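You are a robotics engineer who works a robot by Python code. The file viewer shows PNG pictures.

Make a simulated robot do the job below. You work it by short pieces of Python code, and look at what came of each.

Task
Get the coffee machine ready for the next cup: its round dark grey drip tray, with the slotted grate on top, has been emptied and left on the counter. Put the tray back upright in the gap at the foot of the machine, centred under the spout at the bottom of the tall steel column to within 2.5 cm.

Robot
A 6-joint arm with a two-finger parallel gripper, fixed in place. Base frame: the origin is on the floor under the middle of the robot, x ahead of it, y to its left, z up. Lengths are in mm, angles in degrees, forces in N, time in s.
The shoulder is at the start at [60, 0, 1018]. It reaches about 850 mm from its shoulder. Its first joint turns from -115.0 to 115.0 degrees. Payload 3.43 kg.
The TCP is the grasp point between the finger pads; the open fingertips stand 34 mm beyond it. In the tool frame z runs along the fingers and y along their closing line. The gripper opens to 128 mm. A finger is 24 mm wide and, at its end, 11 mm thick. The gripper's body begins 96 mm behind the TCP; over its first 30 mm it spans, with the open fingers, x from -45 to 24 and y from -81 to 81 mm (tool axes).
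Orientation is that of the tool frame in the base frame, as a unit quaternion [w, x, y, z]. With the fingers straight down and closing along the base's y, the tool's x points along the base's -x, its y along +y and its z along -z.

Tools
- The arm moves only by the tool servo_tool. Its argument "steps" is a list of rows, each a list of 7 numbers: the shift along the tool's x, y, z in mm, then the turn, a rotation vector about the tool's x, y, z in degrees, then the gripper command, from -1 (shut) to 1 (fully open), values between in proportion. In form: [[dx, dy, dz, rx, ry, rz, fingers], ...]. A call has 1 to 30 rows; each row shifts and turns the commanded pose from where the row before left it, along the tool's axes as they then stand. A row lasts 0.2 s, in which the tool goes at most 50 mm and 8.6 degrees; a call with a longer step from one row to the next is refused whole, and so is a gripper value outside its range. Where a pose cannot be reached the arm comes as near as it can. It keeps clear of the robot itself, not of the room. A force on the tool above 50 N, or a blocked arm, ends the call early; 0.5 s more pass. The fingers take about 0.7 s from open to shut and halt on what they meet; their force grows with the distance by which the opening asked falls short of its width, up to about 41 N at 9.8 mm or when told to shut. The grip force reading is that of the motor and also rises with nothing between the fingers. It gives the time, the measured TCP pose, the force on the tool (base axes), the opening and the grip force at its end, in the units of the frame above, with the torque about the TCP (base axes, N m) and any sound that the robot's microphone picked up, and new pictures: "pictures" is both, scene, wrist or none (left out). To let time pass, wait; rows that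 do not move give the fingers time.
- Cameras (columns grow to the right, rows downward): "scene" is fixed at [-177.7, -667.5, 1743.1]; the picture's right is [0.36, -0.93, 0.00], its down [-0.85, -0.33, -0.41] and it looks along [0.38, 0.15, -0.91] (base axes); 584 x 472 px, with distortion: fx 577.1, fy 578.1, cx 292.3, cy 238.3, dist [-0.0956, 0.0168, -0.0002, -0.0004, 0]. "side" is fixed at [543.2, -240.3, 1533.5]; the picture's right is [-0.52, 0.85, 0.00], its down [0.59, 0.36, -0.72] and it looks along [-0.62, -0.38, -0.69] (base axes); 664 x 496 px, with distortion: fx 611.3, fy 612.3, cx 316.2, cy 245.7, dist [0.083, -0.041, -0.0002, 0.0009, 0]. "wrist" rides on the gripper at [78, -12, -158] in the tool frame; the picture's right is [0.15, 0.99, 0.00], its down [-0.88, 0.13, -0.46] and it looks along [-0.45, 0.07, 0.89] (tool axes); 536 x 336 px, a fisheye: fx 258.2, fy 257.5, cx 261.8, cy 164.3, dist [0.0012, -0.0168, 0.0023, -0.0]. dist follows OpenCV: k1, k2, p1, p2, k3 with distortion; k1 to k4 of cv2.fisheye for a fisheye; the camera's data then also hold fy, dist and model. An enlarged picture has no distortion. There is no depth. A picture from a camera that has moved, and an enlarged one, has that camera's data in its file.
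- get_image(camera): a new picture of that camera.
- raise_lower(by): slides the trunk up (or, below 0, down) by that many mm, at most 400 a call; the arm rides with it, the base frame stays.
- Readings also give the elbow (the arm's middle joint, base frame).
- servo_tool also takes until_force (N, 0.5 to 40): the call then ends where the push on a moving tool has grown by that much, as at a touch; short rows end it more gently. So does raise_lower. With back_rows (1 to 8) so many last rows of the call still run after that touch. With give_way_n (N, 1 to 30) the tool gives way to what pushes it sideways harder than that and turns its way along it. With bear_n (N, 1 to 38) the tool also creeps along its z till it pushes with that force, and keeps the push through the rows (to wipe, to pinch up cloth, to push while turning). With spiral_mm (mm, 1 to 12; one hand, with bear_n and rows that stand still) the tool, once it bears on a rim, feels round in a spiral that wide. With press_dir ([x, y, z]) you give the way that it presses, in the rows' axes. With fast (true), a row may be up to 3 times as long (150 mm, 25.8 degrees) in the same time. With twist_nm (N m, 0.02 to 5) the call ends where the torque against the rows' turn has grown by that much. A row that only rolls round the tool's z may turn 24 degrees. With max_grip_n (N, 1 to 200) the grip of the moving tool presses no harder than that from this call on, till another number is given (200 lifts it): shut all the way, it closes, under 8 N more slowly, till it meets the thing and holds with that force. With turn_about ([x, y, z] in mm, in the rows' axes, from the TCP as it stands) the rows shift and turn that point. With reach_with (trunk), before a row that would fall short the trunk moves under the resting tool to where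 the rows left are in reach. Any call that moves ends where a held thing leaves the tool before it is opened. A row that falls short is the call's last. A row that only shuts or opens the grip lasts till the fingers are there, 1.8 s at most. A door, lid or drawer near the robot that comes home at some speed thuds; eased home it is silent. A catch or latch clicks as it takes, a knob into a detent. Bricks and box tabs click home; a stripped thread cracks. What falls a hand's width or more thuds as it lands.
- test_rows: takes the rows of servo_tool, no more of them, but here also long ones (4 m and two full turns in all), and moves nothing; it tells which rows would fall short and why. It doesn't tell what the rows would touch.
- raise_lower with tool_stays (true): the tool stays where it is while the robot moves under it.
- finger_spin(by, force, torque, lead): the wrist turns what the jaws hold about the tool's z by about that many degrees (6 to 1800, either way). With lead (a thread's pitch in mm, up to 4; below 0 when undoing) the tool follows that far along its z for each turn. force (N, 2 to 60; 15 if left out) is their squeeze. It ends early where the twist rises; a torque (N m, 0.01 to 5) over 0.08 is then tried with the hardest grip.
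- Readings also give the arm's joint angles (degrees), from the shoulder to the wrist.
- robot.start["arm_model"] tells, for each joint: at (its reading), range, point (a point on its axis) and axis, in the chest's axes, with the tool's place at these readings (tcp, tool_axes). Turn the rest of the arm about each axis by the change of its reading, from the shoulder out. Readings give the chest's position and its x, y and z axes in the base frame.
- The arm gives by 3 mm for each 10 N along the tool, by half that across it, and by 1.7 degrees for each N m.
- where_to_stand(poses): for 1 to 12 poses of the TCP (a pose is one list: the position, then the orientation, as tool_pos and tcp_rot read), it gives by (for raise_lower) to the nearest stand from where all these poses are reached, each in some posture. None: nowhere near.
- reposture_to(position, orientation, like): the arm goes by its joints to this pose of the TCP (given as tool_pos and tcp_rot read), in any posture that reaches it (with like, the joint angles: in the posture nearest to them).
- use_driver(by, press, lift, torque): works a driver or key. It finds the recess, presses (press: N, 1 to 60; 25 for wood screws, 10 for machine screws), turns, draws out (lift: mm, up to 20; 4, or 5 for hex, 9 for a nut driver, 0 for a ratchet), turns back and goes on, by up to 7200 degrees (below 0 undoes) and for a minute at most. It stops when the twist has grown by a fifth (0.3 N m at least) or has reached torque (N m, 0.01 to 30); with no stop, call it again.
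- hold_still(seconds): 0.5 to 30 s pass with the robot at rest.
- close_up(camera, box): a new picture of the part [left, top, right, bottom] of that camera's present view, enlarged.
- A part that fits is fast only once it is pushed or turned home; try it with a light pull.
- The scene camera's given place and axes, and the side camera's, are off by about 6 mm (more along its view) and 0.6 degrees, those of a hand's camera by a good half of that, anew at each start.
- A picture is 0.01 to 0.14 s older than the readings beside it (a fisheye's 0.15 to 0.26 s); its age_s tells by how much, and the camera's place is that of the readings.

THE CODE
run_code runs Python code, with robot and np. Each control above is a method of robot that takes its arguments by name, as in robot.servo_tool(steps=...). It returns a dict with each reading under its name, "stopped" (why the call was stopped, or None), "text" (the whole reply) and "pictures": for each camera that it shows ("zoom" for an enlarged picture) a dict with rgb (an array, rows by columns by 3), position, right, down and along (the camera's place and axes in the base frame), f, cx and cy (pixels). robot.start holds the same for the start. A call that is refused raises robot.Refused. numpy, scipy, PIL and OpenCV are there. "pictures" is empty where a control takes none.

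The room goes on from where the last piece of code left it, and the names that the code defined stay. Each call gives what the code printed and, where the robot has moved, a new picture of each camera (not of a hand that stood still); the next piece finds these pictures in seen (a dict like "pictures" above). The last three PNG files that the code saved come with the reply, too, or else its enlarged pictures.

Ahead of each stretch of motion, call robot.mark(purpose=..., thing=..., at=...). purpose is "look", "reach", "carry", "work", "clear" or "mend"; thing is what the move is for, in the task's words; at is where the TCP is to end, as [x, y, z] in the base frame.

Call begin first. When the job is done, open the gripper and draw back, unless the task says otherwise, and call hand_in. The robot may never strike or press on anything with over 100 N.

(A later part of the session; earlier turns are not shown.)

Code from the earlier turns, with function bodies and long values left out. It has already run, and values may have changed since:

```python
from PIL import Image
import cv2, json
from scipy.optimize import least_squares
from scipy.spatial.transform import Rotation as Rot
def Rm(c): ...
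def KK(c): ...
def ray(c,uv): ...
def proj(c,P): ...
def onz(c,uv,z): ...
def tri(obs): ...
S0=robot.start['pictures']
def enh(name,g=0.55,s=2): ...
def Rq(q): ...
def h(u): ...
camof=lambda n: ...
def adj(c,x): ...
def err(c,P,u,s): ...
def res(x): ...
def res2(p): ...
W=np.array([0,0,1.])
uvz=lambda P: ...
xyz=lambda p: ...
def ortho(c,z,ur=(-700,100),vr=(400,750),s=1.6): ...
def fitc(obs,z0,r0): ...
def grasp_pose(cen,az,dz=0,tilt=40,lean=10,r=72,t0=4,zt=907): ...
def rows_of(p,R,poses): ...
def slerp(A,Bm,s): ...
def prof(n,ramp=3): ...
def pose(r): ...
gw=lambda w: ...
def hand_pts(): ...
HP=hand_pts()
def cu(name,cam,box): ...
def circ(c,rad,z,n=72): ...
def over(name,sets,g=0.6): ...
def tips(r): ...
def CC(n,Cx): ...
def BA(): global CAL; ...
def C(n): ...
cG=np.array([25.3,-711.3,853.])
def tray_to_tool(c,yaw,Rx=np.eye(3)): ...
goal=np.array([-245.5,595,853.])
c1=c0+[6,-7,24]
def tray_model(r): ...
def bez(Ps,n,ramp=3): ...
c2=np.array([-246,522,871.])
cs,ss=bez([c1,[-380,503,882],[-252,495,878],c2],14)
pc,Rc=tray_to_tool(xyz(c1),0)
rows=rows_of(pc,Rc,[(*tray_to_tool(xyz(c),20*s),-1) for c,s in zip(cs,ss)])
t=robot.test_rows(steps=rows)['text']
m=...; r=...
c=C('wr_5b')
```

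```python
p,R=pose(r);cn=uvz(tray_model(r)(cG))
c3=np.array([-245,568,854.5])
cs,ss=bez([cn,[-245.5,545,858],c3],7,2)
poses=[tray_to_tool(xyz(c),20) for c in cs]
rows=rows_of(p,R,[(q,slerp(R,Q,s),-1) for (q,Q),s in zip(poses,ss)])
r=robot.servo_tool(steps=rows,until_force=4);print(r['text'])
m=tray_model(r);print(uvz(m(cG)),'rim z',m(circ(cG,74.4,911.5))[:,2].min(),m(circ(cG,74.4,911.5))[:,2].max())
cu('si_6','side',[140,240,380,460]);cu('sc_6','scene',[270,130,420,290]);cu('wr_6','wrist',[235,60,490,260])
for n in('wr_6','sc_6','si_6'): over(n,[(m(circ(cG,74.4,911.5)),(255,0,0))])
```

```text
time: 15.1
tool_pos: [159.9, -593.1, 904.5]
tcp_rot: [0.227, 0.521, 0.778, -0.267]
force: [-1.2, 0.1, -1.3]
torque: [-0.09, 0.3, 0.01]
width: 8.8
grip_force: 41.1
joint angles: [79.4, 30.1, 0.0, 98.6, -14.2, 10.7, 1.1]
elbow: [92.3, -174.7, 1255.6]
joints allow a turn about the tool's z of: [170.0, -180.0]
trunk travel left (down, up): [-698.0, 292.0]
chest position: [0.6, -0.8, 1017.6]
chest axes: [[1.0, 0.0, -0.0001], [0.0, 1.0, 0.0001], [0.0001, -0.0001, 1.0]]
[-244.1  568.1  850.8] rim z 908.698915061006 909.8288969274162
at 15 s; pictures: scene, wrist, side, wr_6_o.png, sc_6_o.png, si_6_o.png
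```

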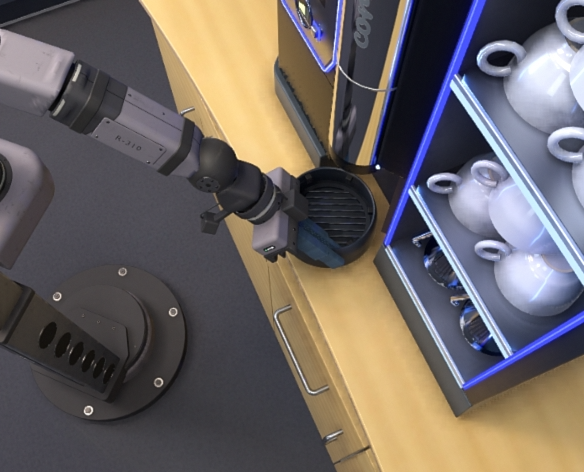

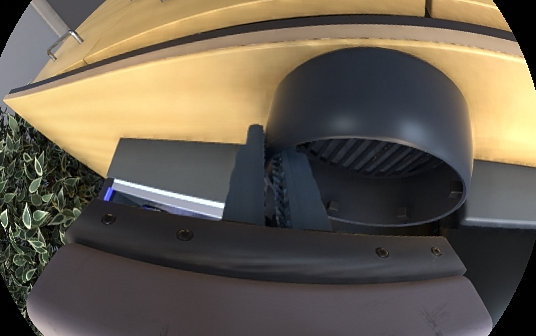

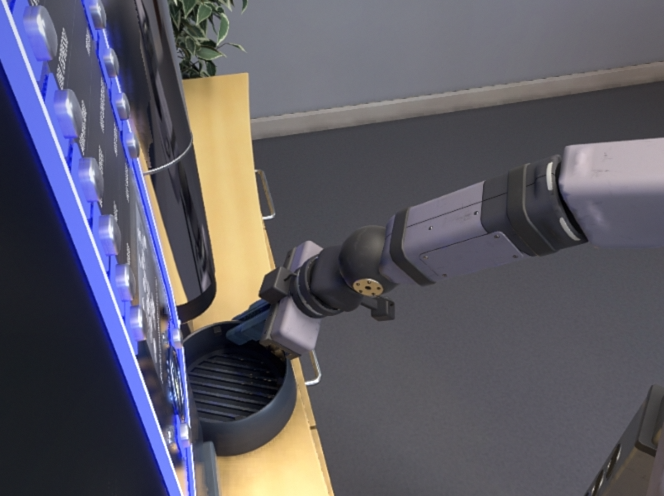

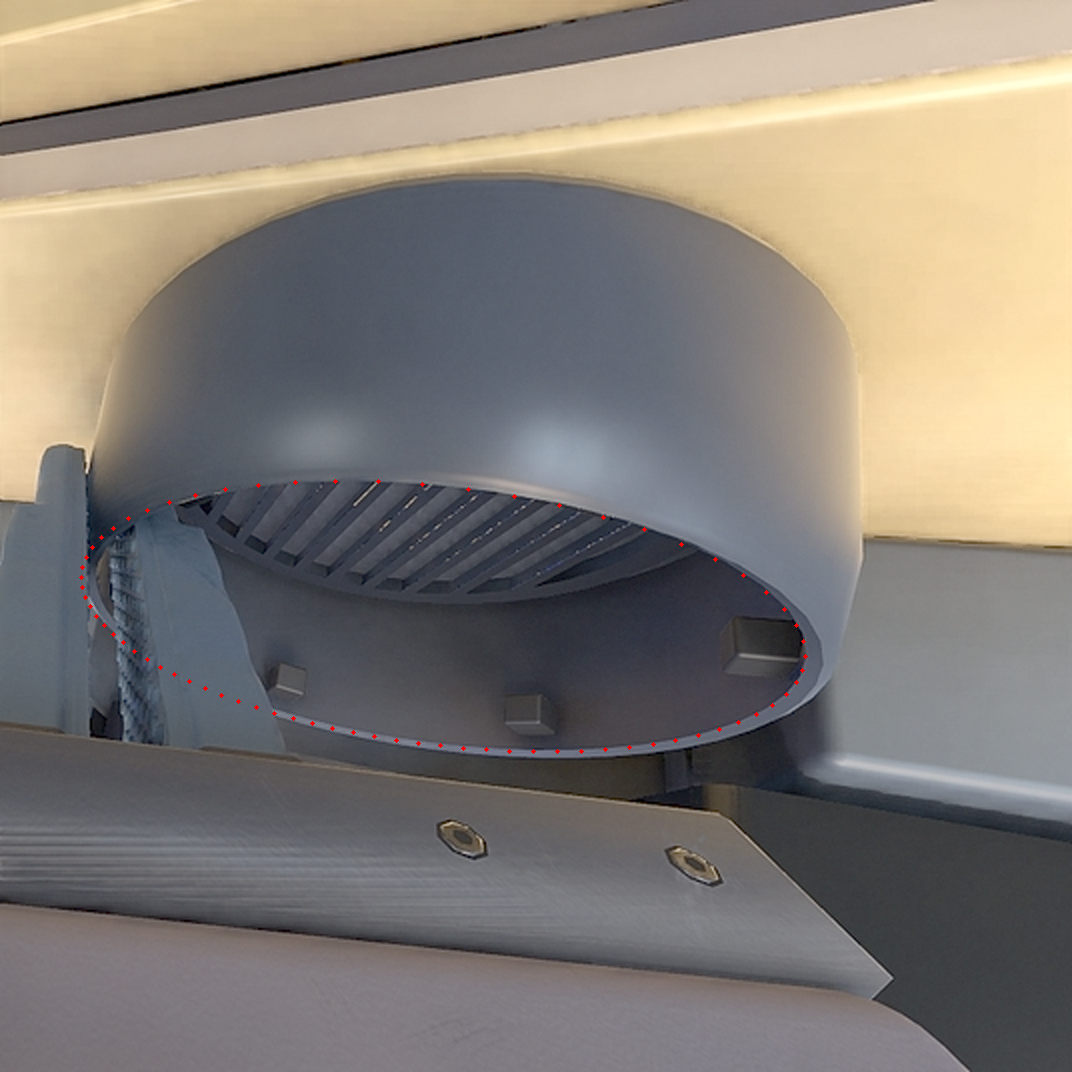

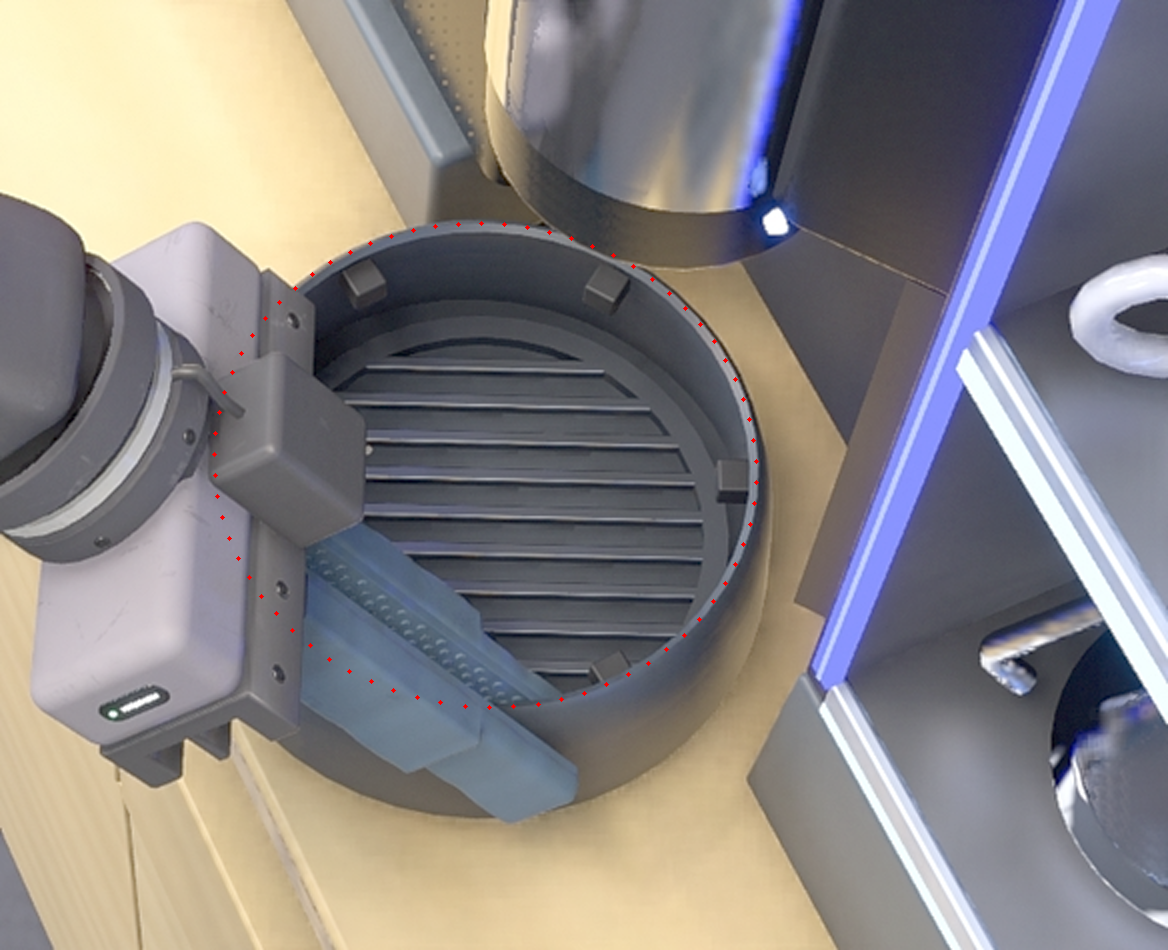

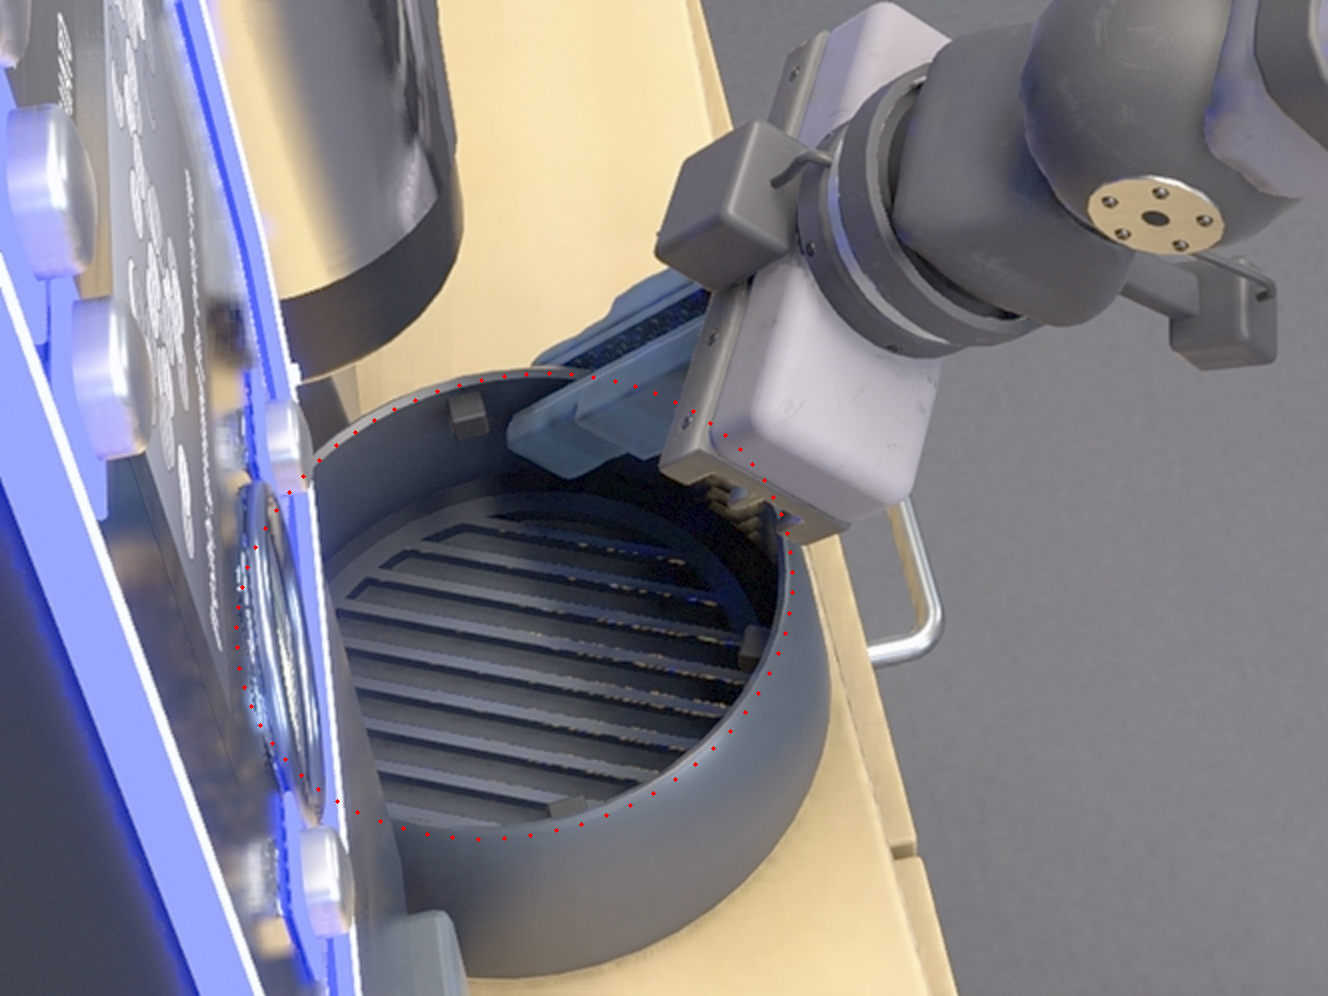

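```python
p,R=pose(r)
d=xyz([0,35,0.4])
rows=rows_of(p,R,[(p+d*s,R,-1) for s in prof(10,2)])
r=robot.servo_tool(steps=rows,until_force=5);print(r['text'],r['stopped'])
m=tray_model(r);print(uvz(m(cG)),'rim z',m(circ(cG,74.4,911.5))[:,2].min(),m(circ(cG,74.4,911.5))[:,2].max())
cu('si_7','side',[140,240,380,460]);cu('sc_7','scene',[270,130,420,290]);cu('wr_7','wrist',[235,60,490,260])
for n in('wr_7','sc_7','si_7'): over(n,[(m(circ(cG,74.4,911.5)),(255,0,0))])
```

```text
time: 17.5
tool_pos: [185.0, -619.0, 907.6]
tcp_rot: [0.227, 0.521, 0.778, -0.268]
force: [1.0, -0.3, -3.1]
torque: [-0.04, 0.23, 0.01]
width: 8.8
grip_force: 40.8
joint angles: [77.0, 34.9, 0.0, 90.2, -17.0, 14.5, 5.6]
elbow: [104.9, -193.7, 1240.9]
joints allow a turn about the tool's z of: [170.0, -180.0]
trunk travel left (down, up): [-698.0, 292.0]
chest position: [0.7, -1.0, 1017.5]
chest axes: [[1.0, 0.0, -0.0001], [0.0, 1.0, 0.0003], [0.0001, -0.0003, 1.0]] None
[-244.8  604.2  853.8] rim z 911.6038233519282 912.9203492812654
at 18 s; pictures: scene, wrist, side, wr_7_o.png, sc_7_o.png, si_7_o.png
```

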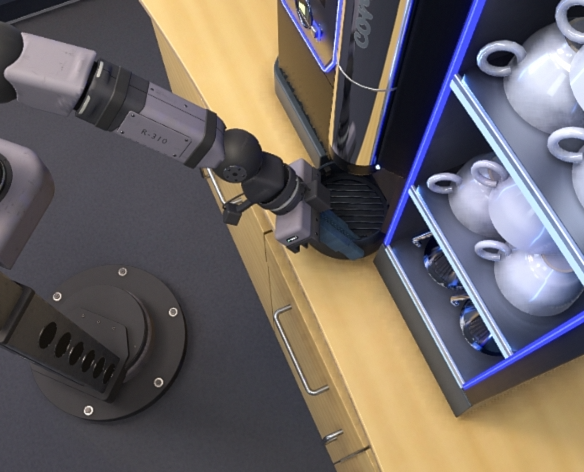

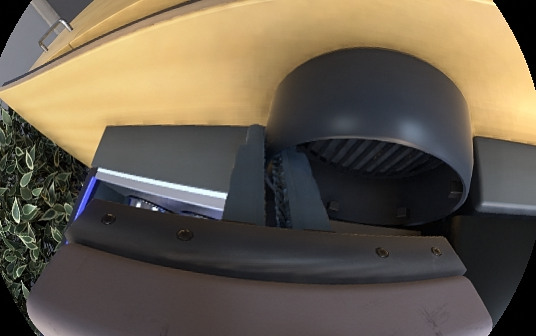

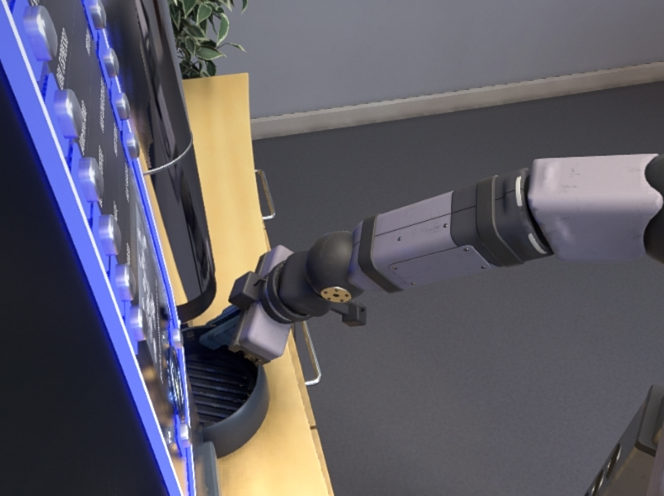

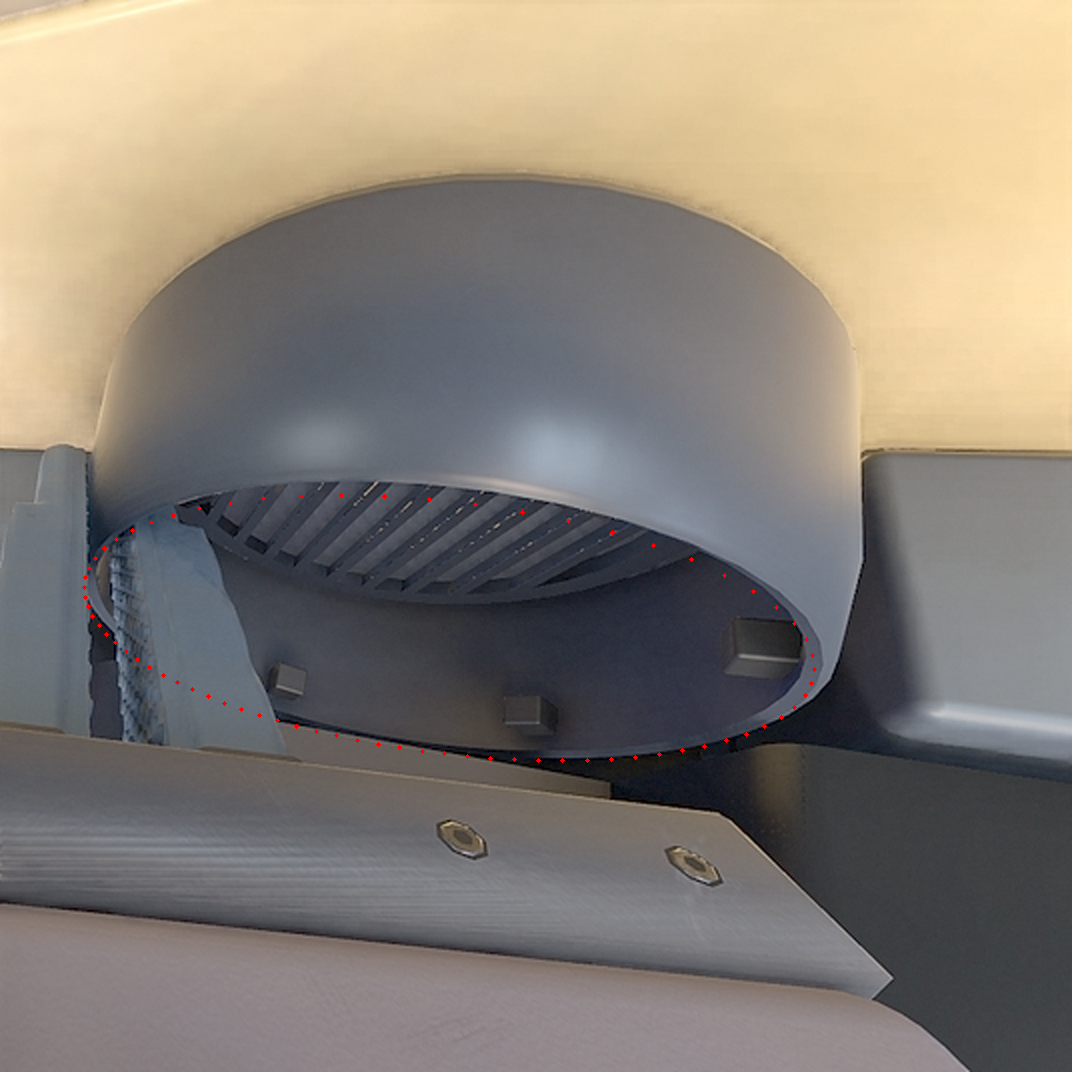

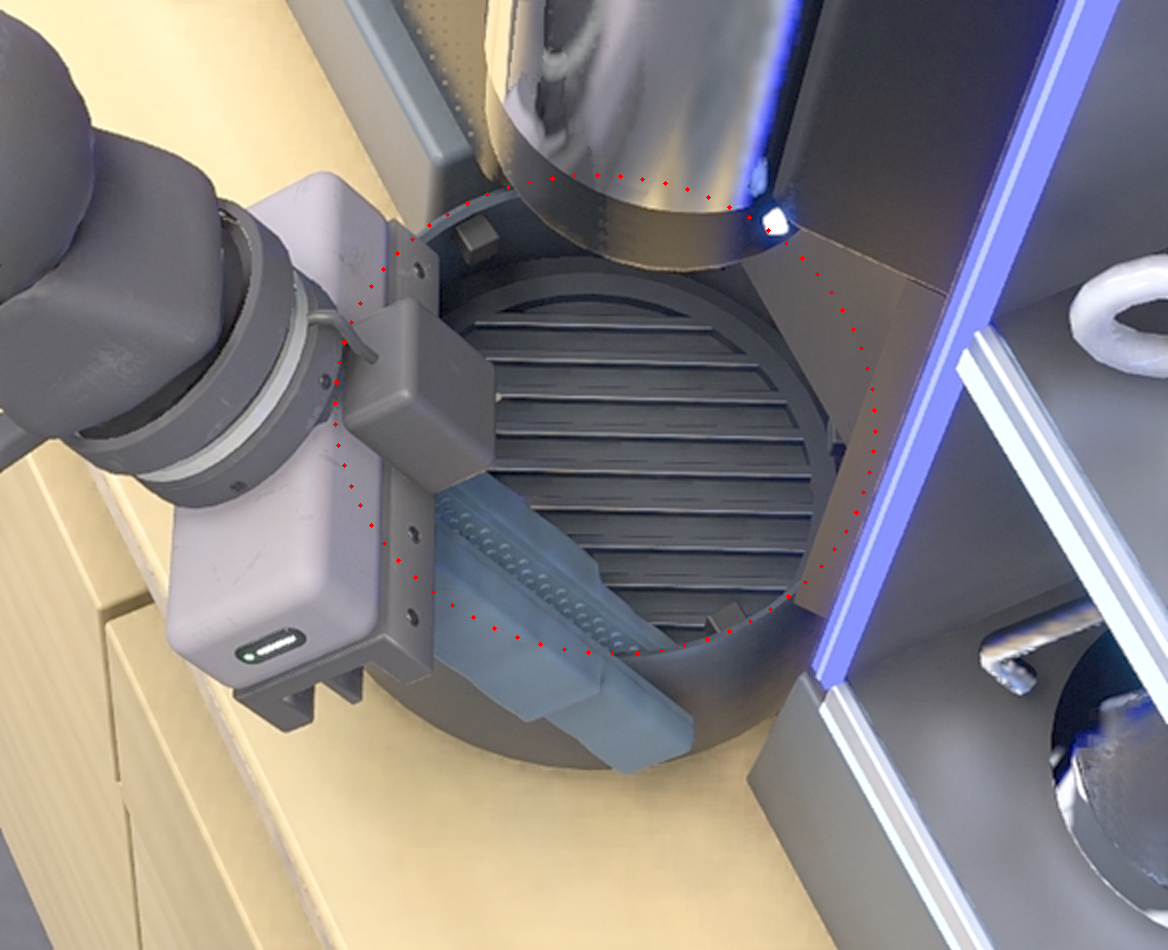

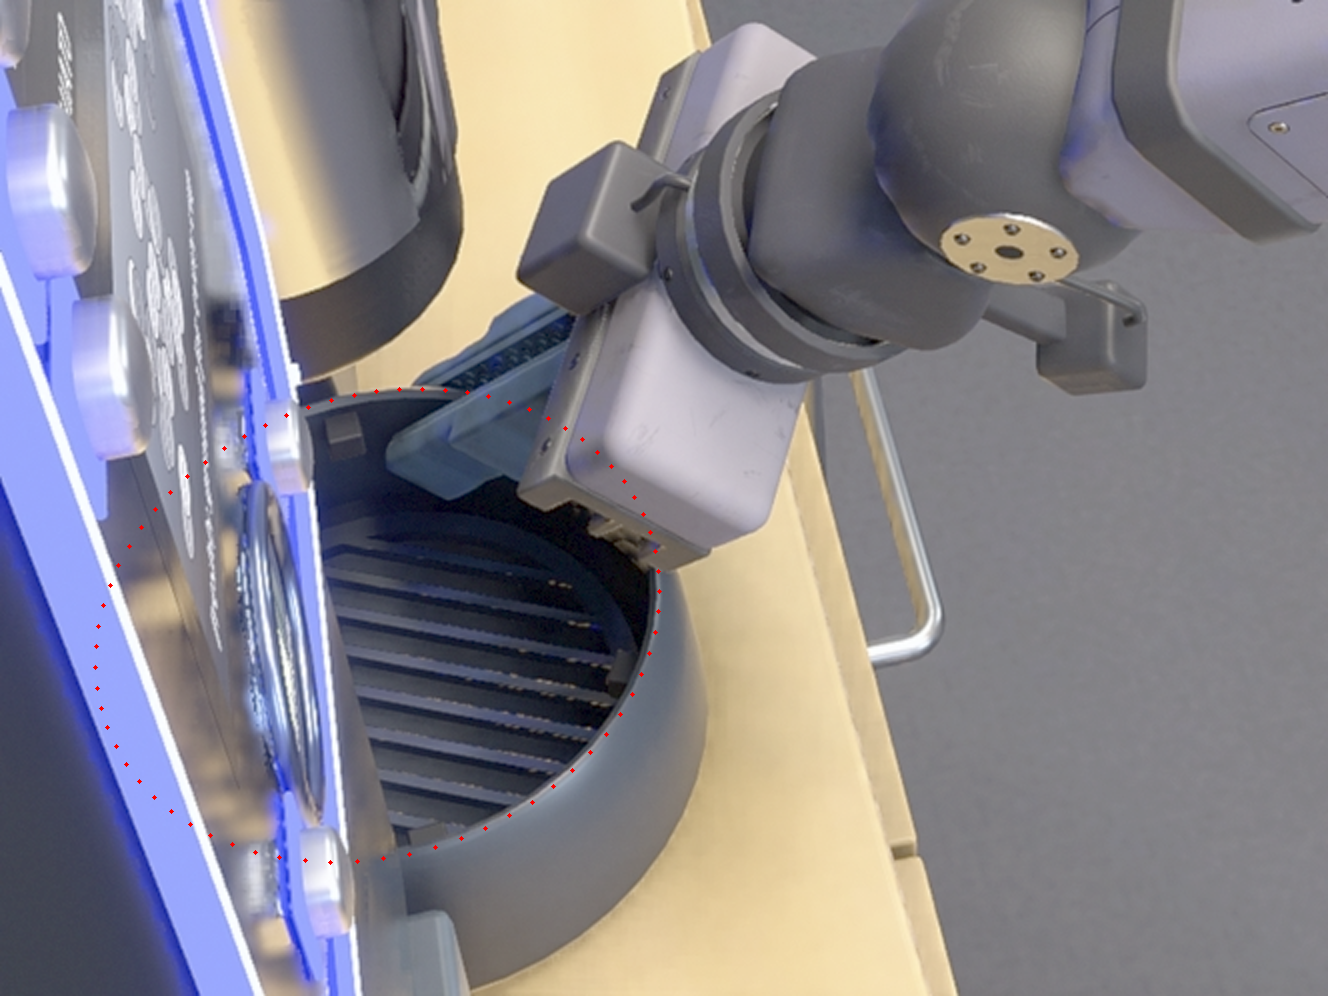

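```python
p,R=pose(r)
for w in (9,26,34):
    q=uvz(p+np.array([[x,-w/2-11,34] for x in(-12,12)])@R.T);print(w,q.tolist())
am=robot.start['arm_model']
def fk(q):
    P=np.array(am['tcp'],float);A=np.array(am['tool_axes'],float).T
    for i in range(6,-1,-1):
        ax=np.array(am['axis'][i]);
        if not ax.any():continue
        Q=Rot.from_rotvec(ax*np.radians(q[i]-am['at'][i])).as_matrix();o=np.array(am['point'][i])
        P=o+Q@(P-o);A=Q@A
    return P+r['chest position'],A
def ik(P,A,q0):
    def e(q):
        a,b=fk(q);return np.r_[a-P,200*Rot.from_matrix(A.T@b).as_rotvec(),q[2]]
    return least_squares(e,q0).x
q0=np.array(r['joint angles']);print(fk(q0)[0],p)
wc=seen['wrist'];camT={k:R.T@(wc[k]-(p if k=='position' else 0)) for k in('position','right','down','along')}
def wcam(P,A):
    c=dict(wc);c.update({k:A@v+(P if k=='position' else 0) for k,v in camT.items()});return c
for u,v,z,yaw in [(-300,450,960,0),(-330,450,960,-10),(-350,450,960,-15),(-380,450,960,-15),(-400,450,960,-15),(-400,450,960,-20),(-430,450,960,-15)]:
    A=Rot.from_euler('z',yaw,degrees=True).as_matrix()@R;P=xyz([u,v,z])
    print((u,v,z,yaw),proj(wcam(P,A),xyz([[-243,606,1055],[-286,606,1059],[-200,606,1059]])).round().tolist(),ik(P,A,q0))
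```

```text
9 [[-337.3128077462511, 588.0717741076669, 892.373502666792], [-331.63038650977603, 570.370448044528, 877.1954545545448]]
26 [[-344.80056653821754, 584.3528239380952, 893.9074120218623], [-339.11814530174246, 566.6514978749562, 878.7293639096151]]
34 [[-348.32421773443696, 582.6027297406497, 894.629251718366], [-342.6417964979619, 564.9014036775106, 879.4512036061187]]
[ 184.8 -619.9  906.6] [ 185.  -619.   907.6]
(-300, 450, 960, 0) [[332.0, 311.0], [295.0, 306.0], [369.0, 321.0]] [ 85.8  12.9  -0.  113.1   6.7  12.9 -24.1]
(-330, 450, 960, -10) [[383.0, 321.0], [343.0, 318.0], [421.0, 329.0]] [ 84.9  16.5   0.  108.1 -21.5  15.6  11.3]
(-350, 450, 960, -15) [[414.0, 325.0], [372.0, 323.0], [453.0, 331.0]] [ 85.1  19.2  -0.  104.2 -28.9  18.4  21.9]
(-380, 450, 960, -15) [[442.0, 327.0], [400.0, 327.0], [480.0, 331.0]] [ 88.2  22.6  -0.   99.  -21.4  18.9  12.2]
(-400, 450, 960, -15) [[460.0, 328.0], [419.0, 329.0], [497.0, 331.0]] [ 90.1  25.    0.   95.3 -16.7  19.6   6.2]
(-400, 450, 960, -20) [[475.0, 329.0], [432.0, 331.0], [512.0, 331.0]] [ 88.3  25.6   0.   94.4 -27.3  22.2  21.3]
(-430, 450, 960, -15) [[487.0, 327.0], [447.0, 331.0], [520.0, 328.0]] [ 92.8  29.    0.   89.  -10.5  21.4  -1.8]
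at 18 s; pictures: none, as the robot has not moved
```

```python
Pout=p-R[:,2]*68
qo=ik(Pout,R,q0);print(uvz(Pout),qo)
for q in ([86,22,0,122,-8,-14,-6],[86,24,0,122,-8,-20,-6],[87,26,0,120,-8,-24,-6],[87,24,0,124,-8,-28,-6],[88,28,0,124,-8,-34,-6]):
    P,A=fk(np.array(q,float));print(q,uvz(P),uvz(A[:,2])*100,proj(wcam(P,A),xyz([[-243,606,1055],[-243,563,1059]])).round().tolist(),uvz(wcam(P,A)['position']))
```

```text
[-279.   533.5  958.8] [ 76.2  22.5  -0.   99.4 -16.   17.8   4.9]
[86, 22, 0, 122, -8, -14, -6] [-306.9  458.3  893.5] [-47.6  59.9 -64.4] [[327.0, 348.0], [318.0, 364.0]] [-224.7  307.7  937.7]
[86, 24, 0, 122, -8, -20, -6] [-312.   469.4  894.9] [-49.3  64.  -59. ] [[327.0, 343.0], [317.0, 360.0]] [-229.7  315.8  927. ]
[87, 26, 0, 120, -8, -24, -6] [-330.1  478.4  903.9] [-52.3  66.6 -53.2] [[342.0, 337.0], [333.0, 356.0]] [-244.9  324.4  923.9]
[87, 24, 0, 124, -8, -28, -6] [-319.9  470.5  910.1] [-52.8  68.4 -50.2] [[336.0, 323.0], [327.0, 341.0]] [-235.3  315.4  923.8]
[88, 28, 0, 124, -8, -34, -6] [-328.1  469.5  893.7] [-54.2  69.5 -47.2] [[339.0, 332.0], [329.0, 351.0]] [-241.7  315.   901.1]
at 18 s; pictures: none, as the robot has not moved
```

```python
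mask=np.zeros((336,536),np.uint8);cv2.circle(mask,(262,164),281,1,-1)
cv2.fillPoly(mask,[np.array([(25,336),(28,295),(65,240),(92,198),(195,205),(225,120),(310,125),(360,230),(447,236),(468,272),(497,330),(497,336)])],0)
mask[[0,-1]]=0;mask[:,[0,-1]]=0
DT=cv2.distanceTransform(mask,cv2.DIST_L2,3)
tg=xyz([[-243,606,1059],[-243,580,1059],[-243,630,1059],[-243,606,1035]])
rng=np.random.default_rng(0);best=[]
for _ in range(9000):
    q=qo+np.array([rng.uniform(0,22),rng.uniform(-14,12),0,rng.uniform(-8,24),rng.uniform(-35,35),rng.uniform(-8,20),rng.uniform(-70,70)])
    P,A=fk(q);t=uvz(P)
    if not(935<t[2]<1000 and t[1]<465):continue
    c=wcam(P,A)
    if c['position'][2]>1045:continue
    px=proj(c,tg).astype(int)
    if (px<0).any() or (px[:,0]>535).any() or (px[:,1]>335).any():continue
    if DT[px[:,1],px[:,0]].min()<10:continue
    best.append((np.linalg.norm(P-Pout)/4+np.degrees(Rot.from_matrix(R.T@A).magnitude()),q,t,np.degrees(Rot.from_matrix(R.T@A).as_rotvec()),px[0],uvz(c['position'])))
best.sort(key=lambda b:b[0])
for b in best[:8]:print(*b)
```

```text
58.98908134389293 [ 91.9  21.1  -0.  100.    2.5   9.9  -3.7] [-399.6  459.1  990.6] [ 6.7 -7.  20.5] [480 263] [-285.5  330.8 1034.3]
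65.03387957626813 [ 86.8  17.1  -0.  106.  -49.9  13.7  57.9] [-376.3  444.1  990. ] [13.2 -5.9 27.5] [483 263] [-242.6  336.5 1033.8]
65.58588482821688 [ 90.3  20.   -0.  100.9  -6.4  17.3  17.2] [-376.1  445.8  972.4] [ 6.5 -0.4 32.1] [493 253] [-253.1  335.2 1035.9]
65.95820998675516 [ 83.8  19.9  -0.  104.3 -49.   16.7  67.2] [-361.2  459.4  969.4] [12.7 -4.  35.7] [490 266] [-221.9  362.8 1020.9]
67.56803159152264 [ 88.4  19.2  -0.  100.9  -2.8  26.4  21.4] [-339.1  439.   956.1] [ 4.5  7.6 38.6] [484 260] [-221.5  339.3 1043.4]
70.08944168351042 [ 93.2  16.1  -0.  105.8  13.7  20.7   0.8] [-350.4  423.4  965.7] [ 1.3  2.9 37.1] [480 240] [-235.5  311.2 1040.6]
71.26319945337411 [ 89.9  15.1  -0.  108.9   8.4  10.3  13.5] [-350.   446.3  980.5] [ 2.7 -5.1 42.2] [481 209] [-221.6  336.6 1034. ]
71.68020468030595 [ 91.   18.7  -0.  102.9   8.4  11.2   9.9] [-376.7  458.4  988.7] [ 3.5 -6.5 39.3] [498 204] [-248.7  345.9 1037.2]
at 18 s; pictures: none, as the robot has not moved
```

```python
p,R=pose(r)
r=robot.servo_tool(steps=rows_of(p,R,[(p-W*1.5,R,-1)]),until_force=4);print(r['text'])
qe=np.array([90.5,19,0,103,-10,16,19.]);Pe,Re=fk(qe)
print(uvz(Pe),proj(wcam(Pe,Re),tg),uvz(wcam(Pe,Re)['position']))
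robot.mark(purpose='clear',thing='drip tray',at=Pe.tolist())
r=robot.servo_tool(steps=[[0,0,0,0,0,0,gw(28)]]);print(r['text'])
```

```text
time: 18.2
tool_pos: [183.5, -618.9, 905.9]
tcp_rot: [0.227, 0.521, 0.778, -0.267]
force: [-1.5, 0.3, -1.8]
torque: [-0.03, 0.28, -0.06]
width: 8.8
grip_force: 40.7
joint angles: [76.9, 34.9, 0.0, 90.2, -17.2, 14.6, 5.7]
elbow: [105.4, -191.4, 1242.5]
joints allow a turn about the tool's z of: [170.0, -180.0]
trunk travel left (down, up): [-698.0, 292.0]
chest position: [0.7, -0.8, 1017.6]
chest axes: [[1.0, 0.0, -0.0001], [0.0, 1.0, 0.0001], [0.0001, -0.0001, 1.0]]
[-375.4  437.2  970.5] [[489.5 262.7]
 [490.4 265.3]
 [488.9 260.8]
 [488.4 238.2]] [-251.8  326.7 1033. ]
time: 19.5
tool_pos: [183.7, -619.4, 905.3]
tcp_rot: [0.226, 0.525, 0.776, -0.268]
force: [0.4, -0.9, 0.8]
mean force: [-0.27, 0.14, -0.04]
torque: [-0.02, 0.02, 0.0]
width: 27.8
grip_force: 0.0
joint angles: [76.9, 35.1, 0.0, 90.1, -18.7, 14.7, 7.7]
elbow: [105.1, -194.9, 1239.0]
joints allow a turn about the tool's z of: [170.0, -180.0]
trunk travel left (down, up): [-698.0, 292.0]
chest position: [0.5, -0.7, 1017.5]
chest axes: [[1.0, 0.0, 0.0001], [0.0, 1.0, 0.0], [-0.0001, 0.0, 1.0]]
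at 20 s; pictures: scene, wrist, side
```

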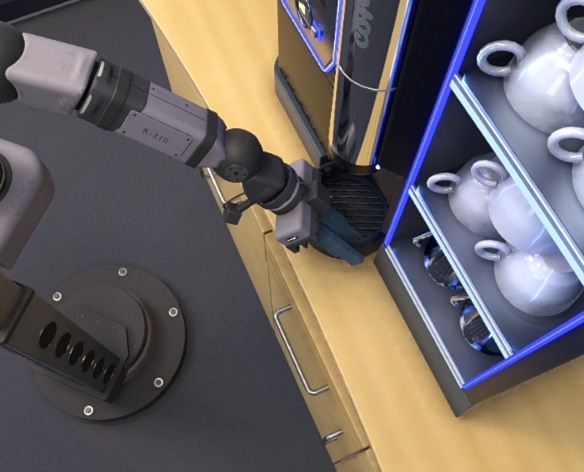

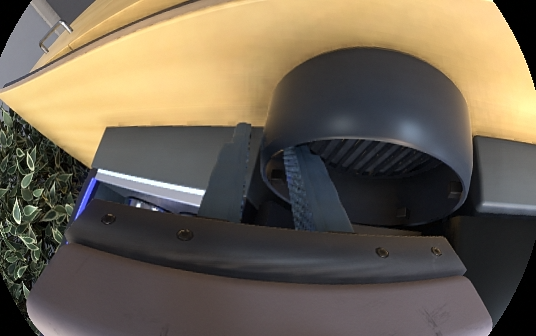

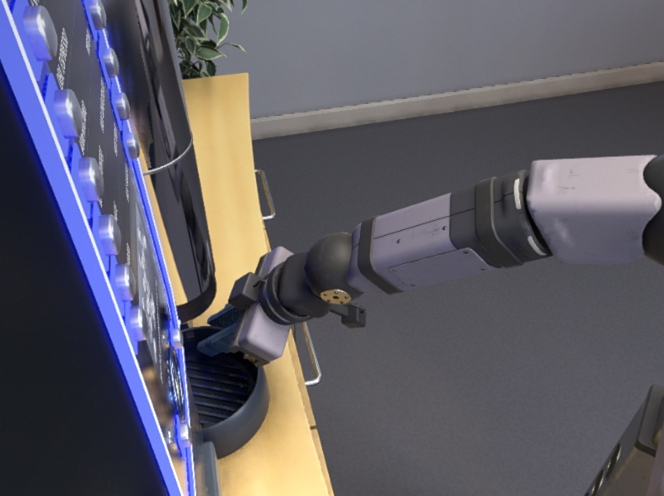

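```python
p,R=pose(r)
path=[(p-R[:,2]*d,R,gw(28)) for d in (6,18,34,52)]
Pa=path[-1][0]
cs,ss=bez([Pa,Pa-R[:,2]*55,Pe],9,1)
wts=np.array([1,1,1,1,1,1,.8,.55,.3]);sv=np.cumsum(wts)/wts.sum()
cf,sf=bez([Pa,Pa-R[:,2]*55,Pe],200,0)
for s in sv:
    k=max(0,(s-.13)/.87)
    path.append((np.array([np.interp(s,sf,cf[:,j]) for j in range(3)]),slerp(R,Re,k),gw(28+100*k)))
ok=True
for P,A,gq in path:
    q=uvz(P+HP@A.T);d=np.hypot(np.maximum(np.hypot(q[:,0]+243,q[:,1]-606)-45,0),np.maximum(1059-q[:,2],0)).min()
    w=(gq+1)*32;t=uvz(P+np.array([[x,y,34] for x in(-12,12) for y in(-w-11,-w,w,w+11)])@A.T)
    dt=np.hypot(np.maximum(np.hypot(t[:,0]+245,t[:,1]-604)-80,0),np.maximum(t[:,2]-912,0)).min()
    print(uvz(P),round(d),round(dt),round(t[:,2].min()));ok&=d>10 and (dt>8 or gq<=gw(28)+1e-6)
rows=rows_of(p,R,path);rows[-1][6]=1.0
t=robot.test_rows(steps=rows)['text'];print(t,ok)
if ok and t.startswith('every'):
    r=robot.servo_tool(steps=rows);print(r['text'])
    cu('wr_8','wrist',[440,210,530,300]);cu('sc_8','scene',[270,130,420,290]);cu('si_8','side',[140,260,340,470])
    over('wr_8',[(xyz([[-243.3,606.6,z] for z in range(1000,1061,10)]),(255,0,0))],0.5);enh('sc_8',0.6);enh('si_8',0.6)
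```

```text
[-305.6  564.8  909.8] 25 0 872
[-300.7  558.7  918.9] 25 0 881
[-294.1  550.5  930.9] 26 0 893
[-286.6  541.3  944.5] 29 0 907
[-282.9  528.   959. ] 35 9 921
[-289.7  511.6  968.4] 40 19 931
[-302.   496.2  972.9] 43 24 935
[-316.6  482.1  974.6] 48 30 938
[-332.1  469.   974.6] 57 37 940
[-348.1  456.6  973.6] 70 46 940
[-361.3  447.1  972.3] 83 54 936
[-370.4  440.7  971.2] 92 60 933
[-375.4  437.2  970.5] 98 64 932
every row is in reach True
time: 22.6
tool_pos: [43.8, -574.3, 969.1]
tcp_rot: [0.261, 0.719, 0.593, -0.251]
force: [0.3, -0.3, 0.5]
torque: [0.0, -0.01, 0.01]
width: 128.3
grip_force: 0.1
joint angles: [90.5, 19.2, 0.0, 102.9, -9.7, 15.7, 18.8]
elbow: [58.1, -131.9, 1285.2]
joints allow a turn about the tool's z of: [150.0, -190.0]
trunk travel left (down, up): [-698.0, 292.0]
chest position: [0.6, -0.6, 1017.5]
chest axes: [[1.0, 0.0, 0.0], [0.0, 1.0, -0.0001], [0.0, 0.0001, 1.0]]
at 23 s; pictures: scene, wrist, side, wr_8_o.png, sc_8_e.png, si_8_e.png
```

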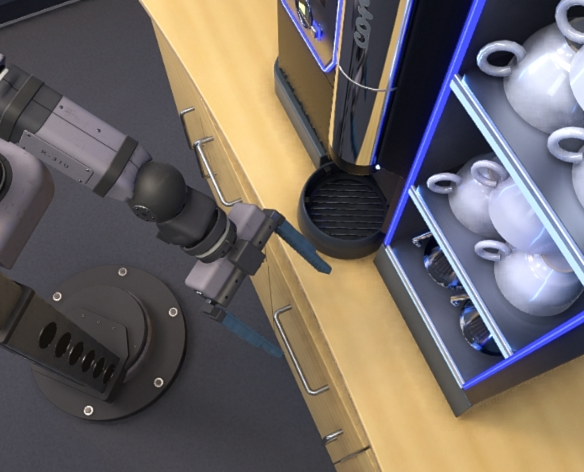

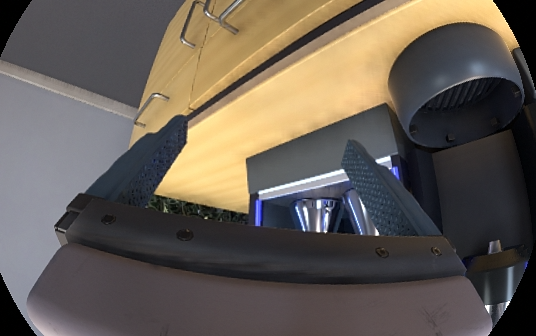

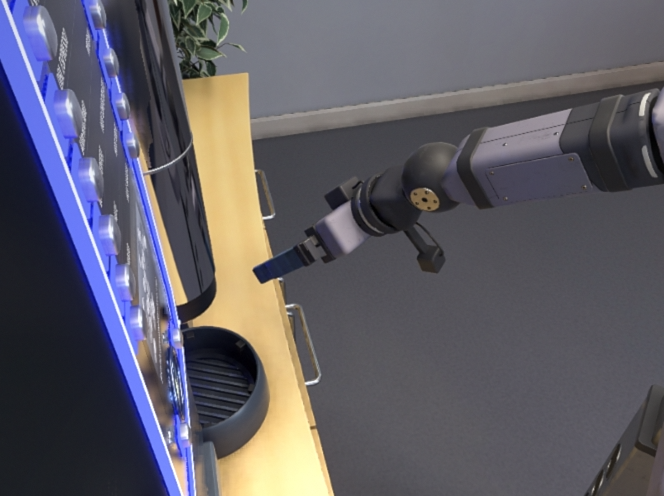

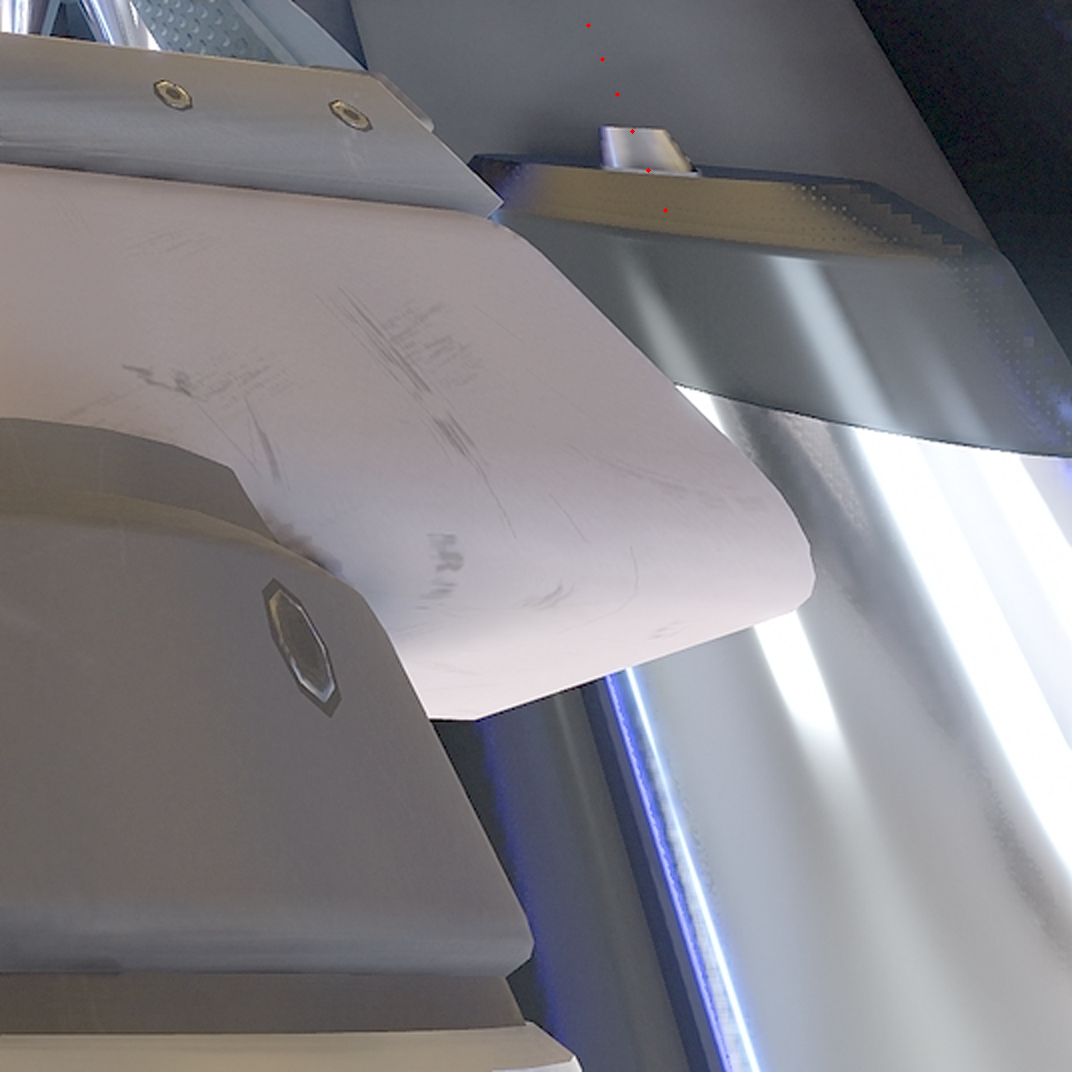

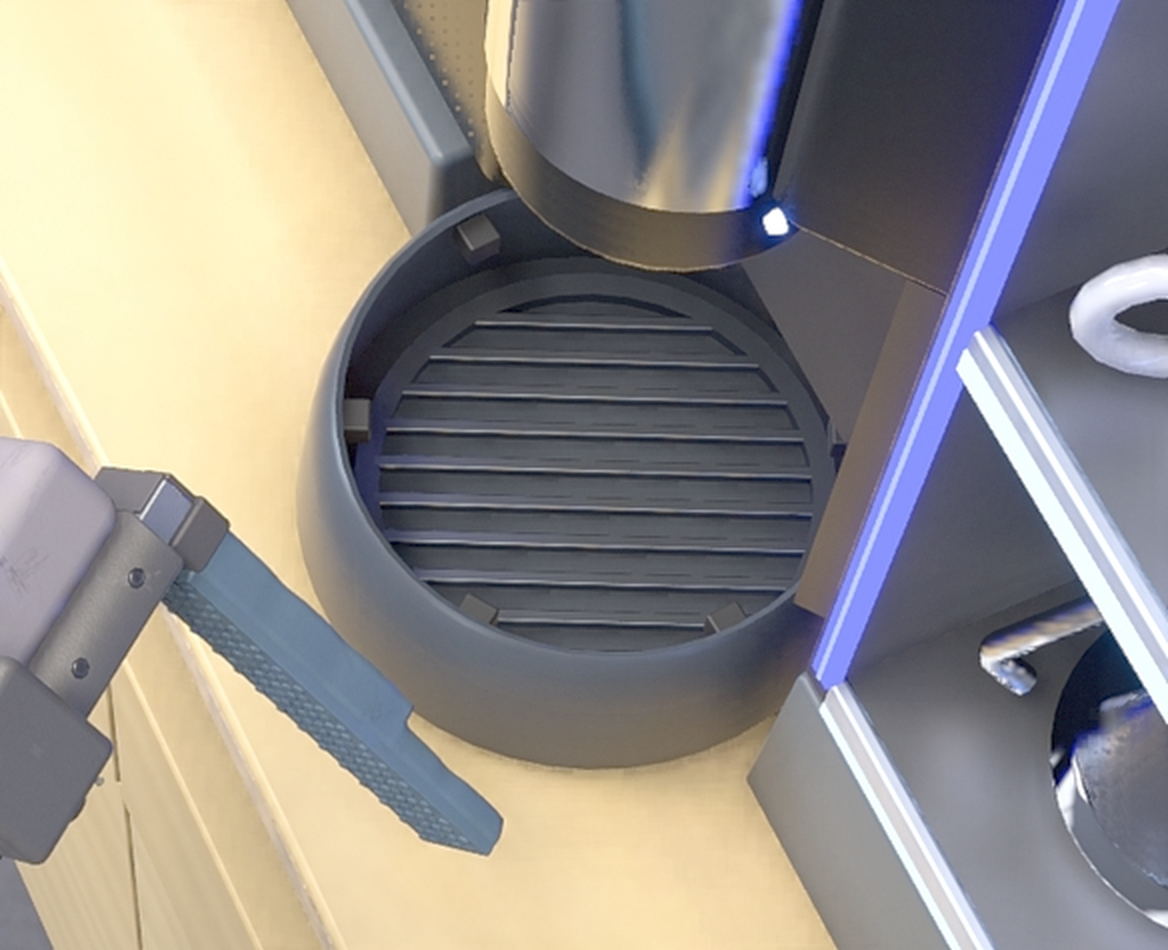

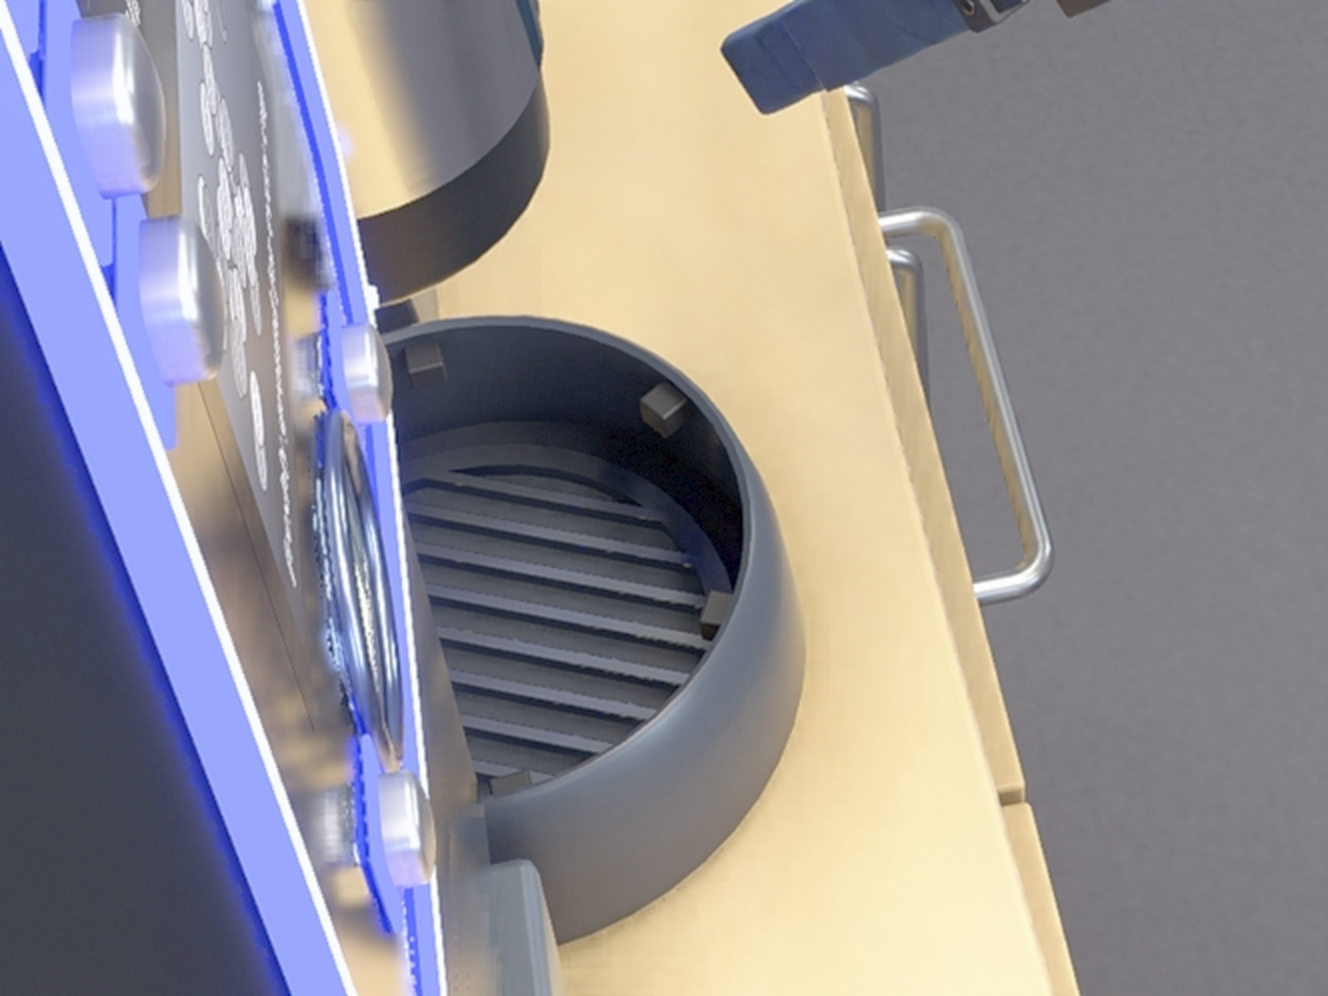

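```python
obs=[('sc_8',[(500,189),(440,220),(385,272),(345,340),(336,400),(348,480),(390,555),(460,616),(540,648),(620,657),(700,645),(780,607)]),('si_8',[(410,323),(490,315),(570,321),(650,353),(715,410),(750,490),(745,590),(705,675),(630,748),(540,792)])]
def r4(p):
    o=[]
    for n,u in obs:o+=list(np.linalg.norm(onz(C(n),h(u),p[2])[:,:2]-p[:2],axis=1)-p[3])
    return o
g=least_squares(r4,[255,-600,911,74]);print(g.x,np.abs(g.fun).max(),'offset from column axis',np.linalg.norm(g.x[:2]-[256.8,-601]))
d=np.abs(cv2.GaussianBlur(seen['scene']['rgb'],(5,5),0).astype(int)-cv2.GaussianBlur(S0['scene']['rgb'],(5,5),0)).max(2)
Image.fromarray(np.clip(d*4,0,255).astype(np.uint8)).save('diff.png')
```

```text
[ 255.2 -600.9  910.8   75.3] 1.2113689544209194 offset from column axis 1.6187026530501694
at 23 s; pictures: diff.png
```

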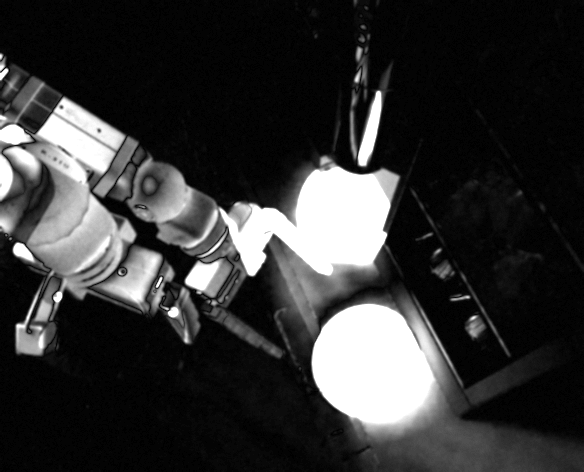

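Request:
hand_in()

```text
Handed in.
```

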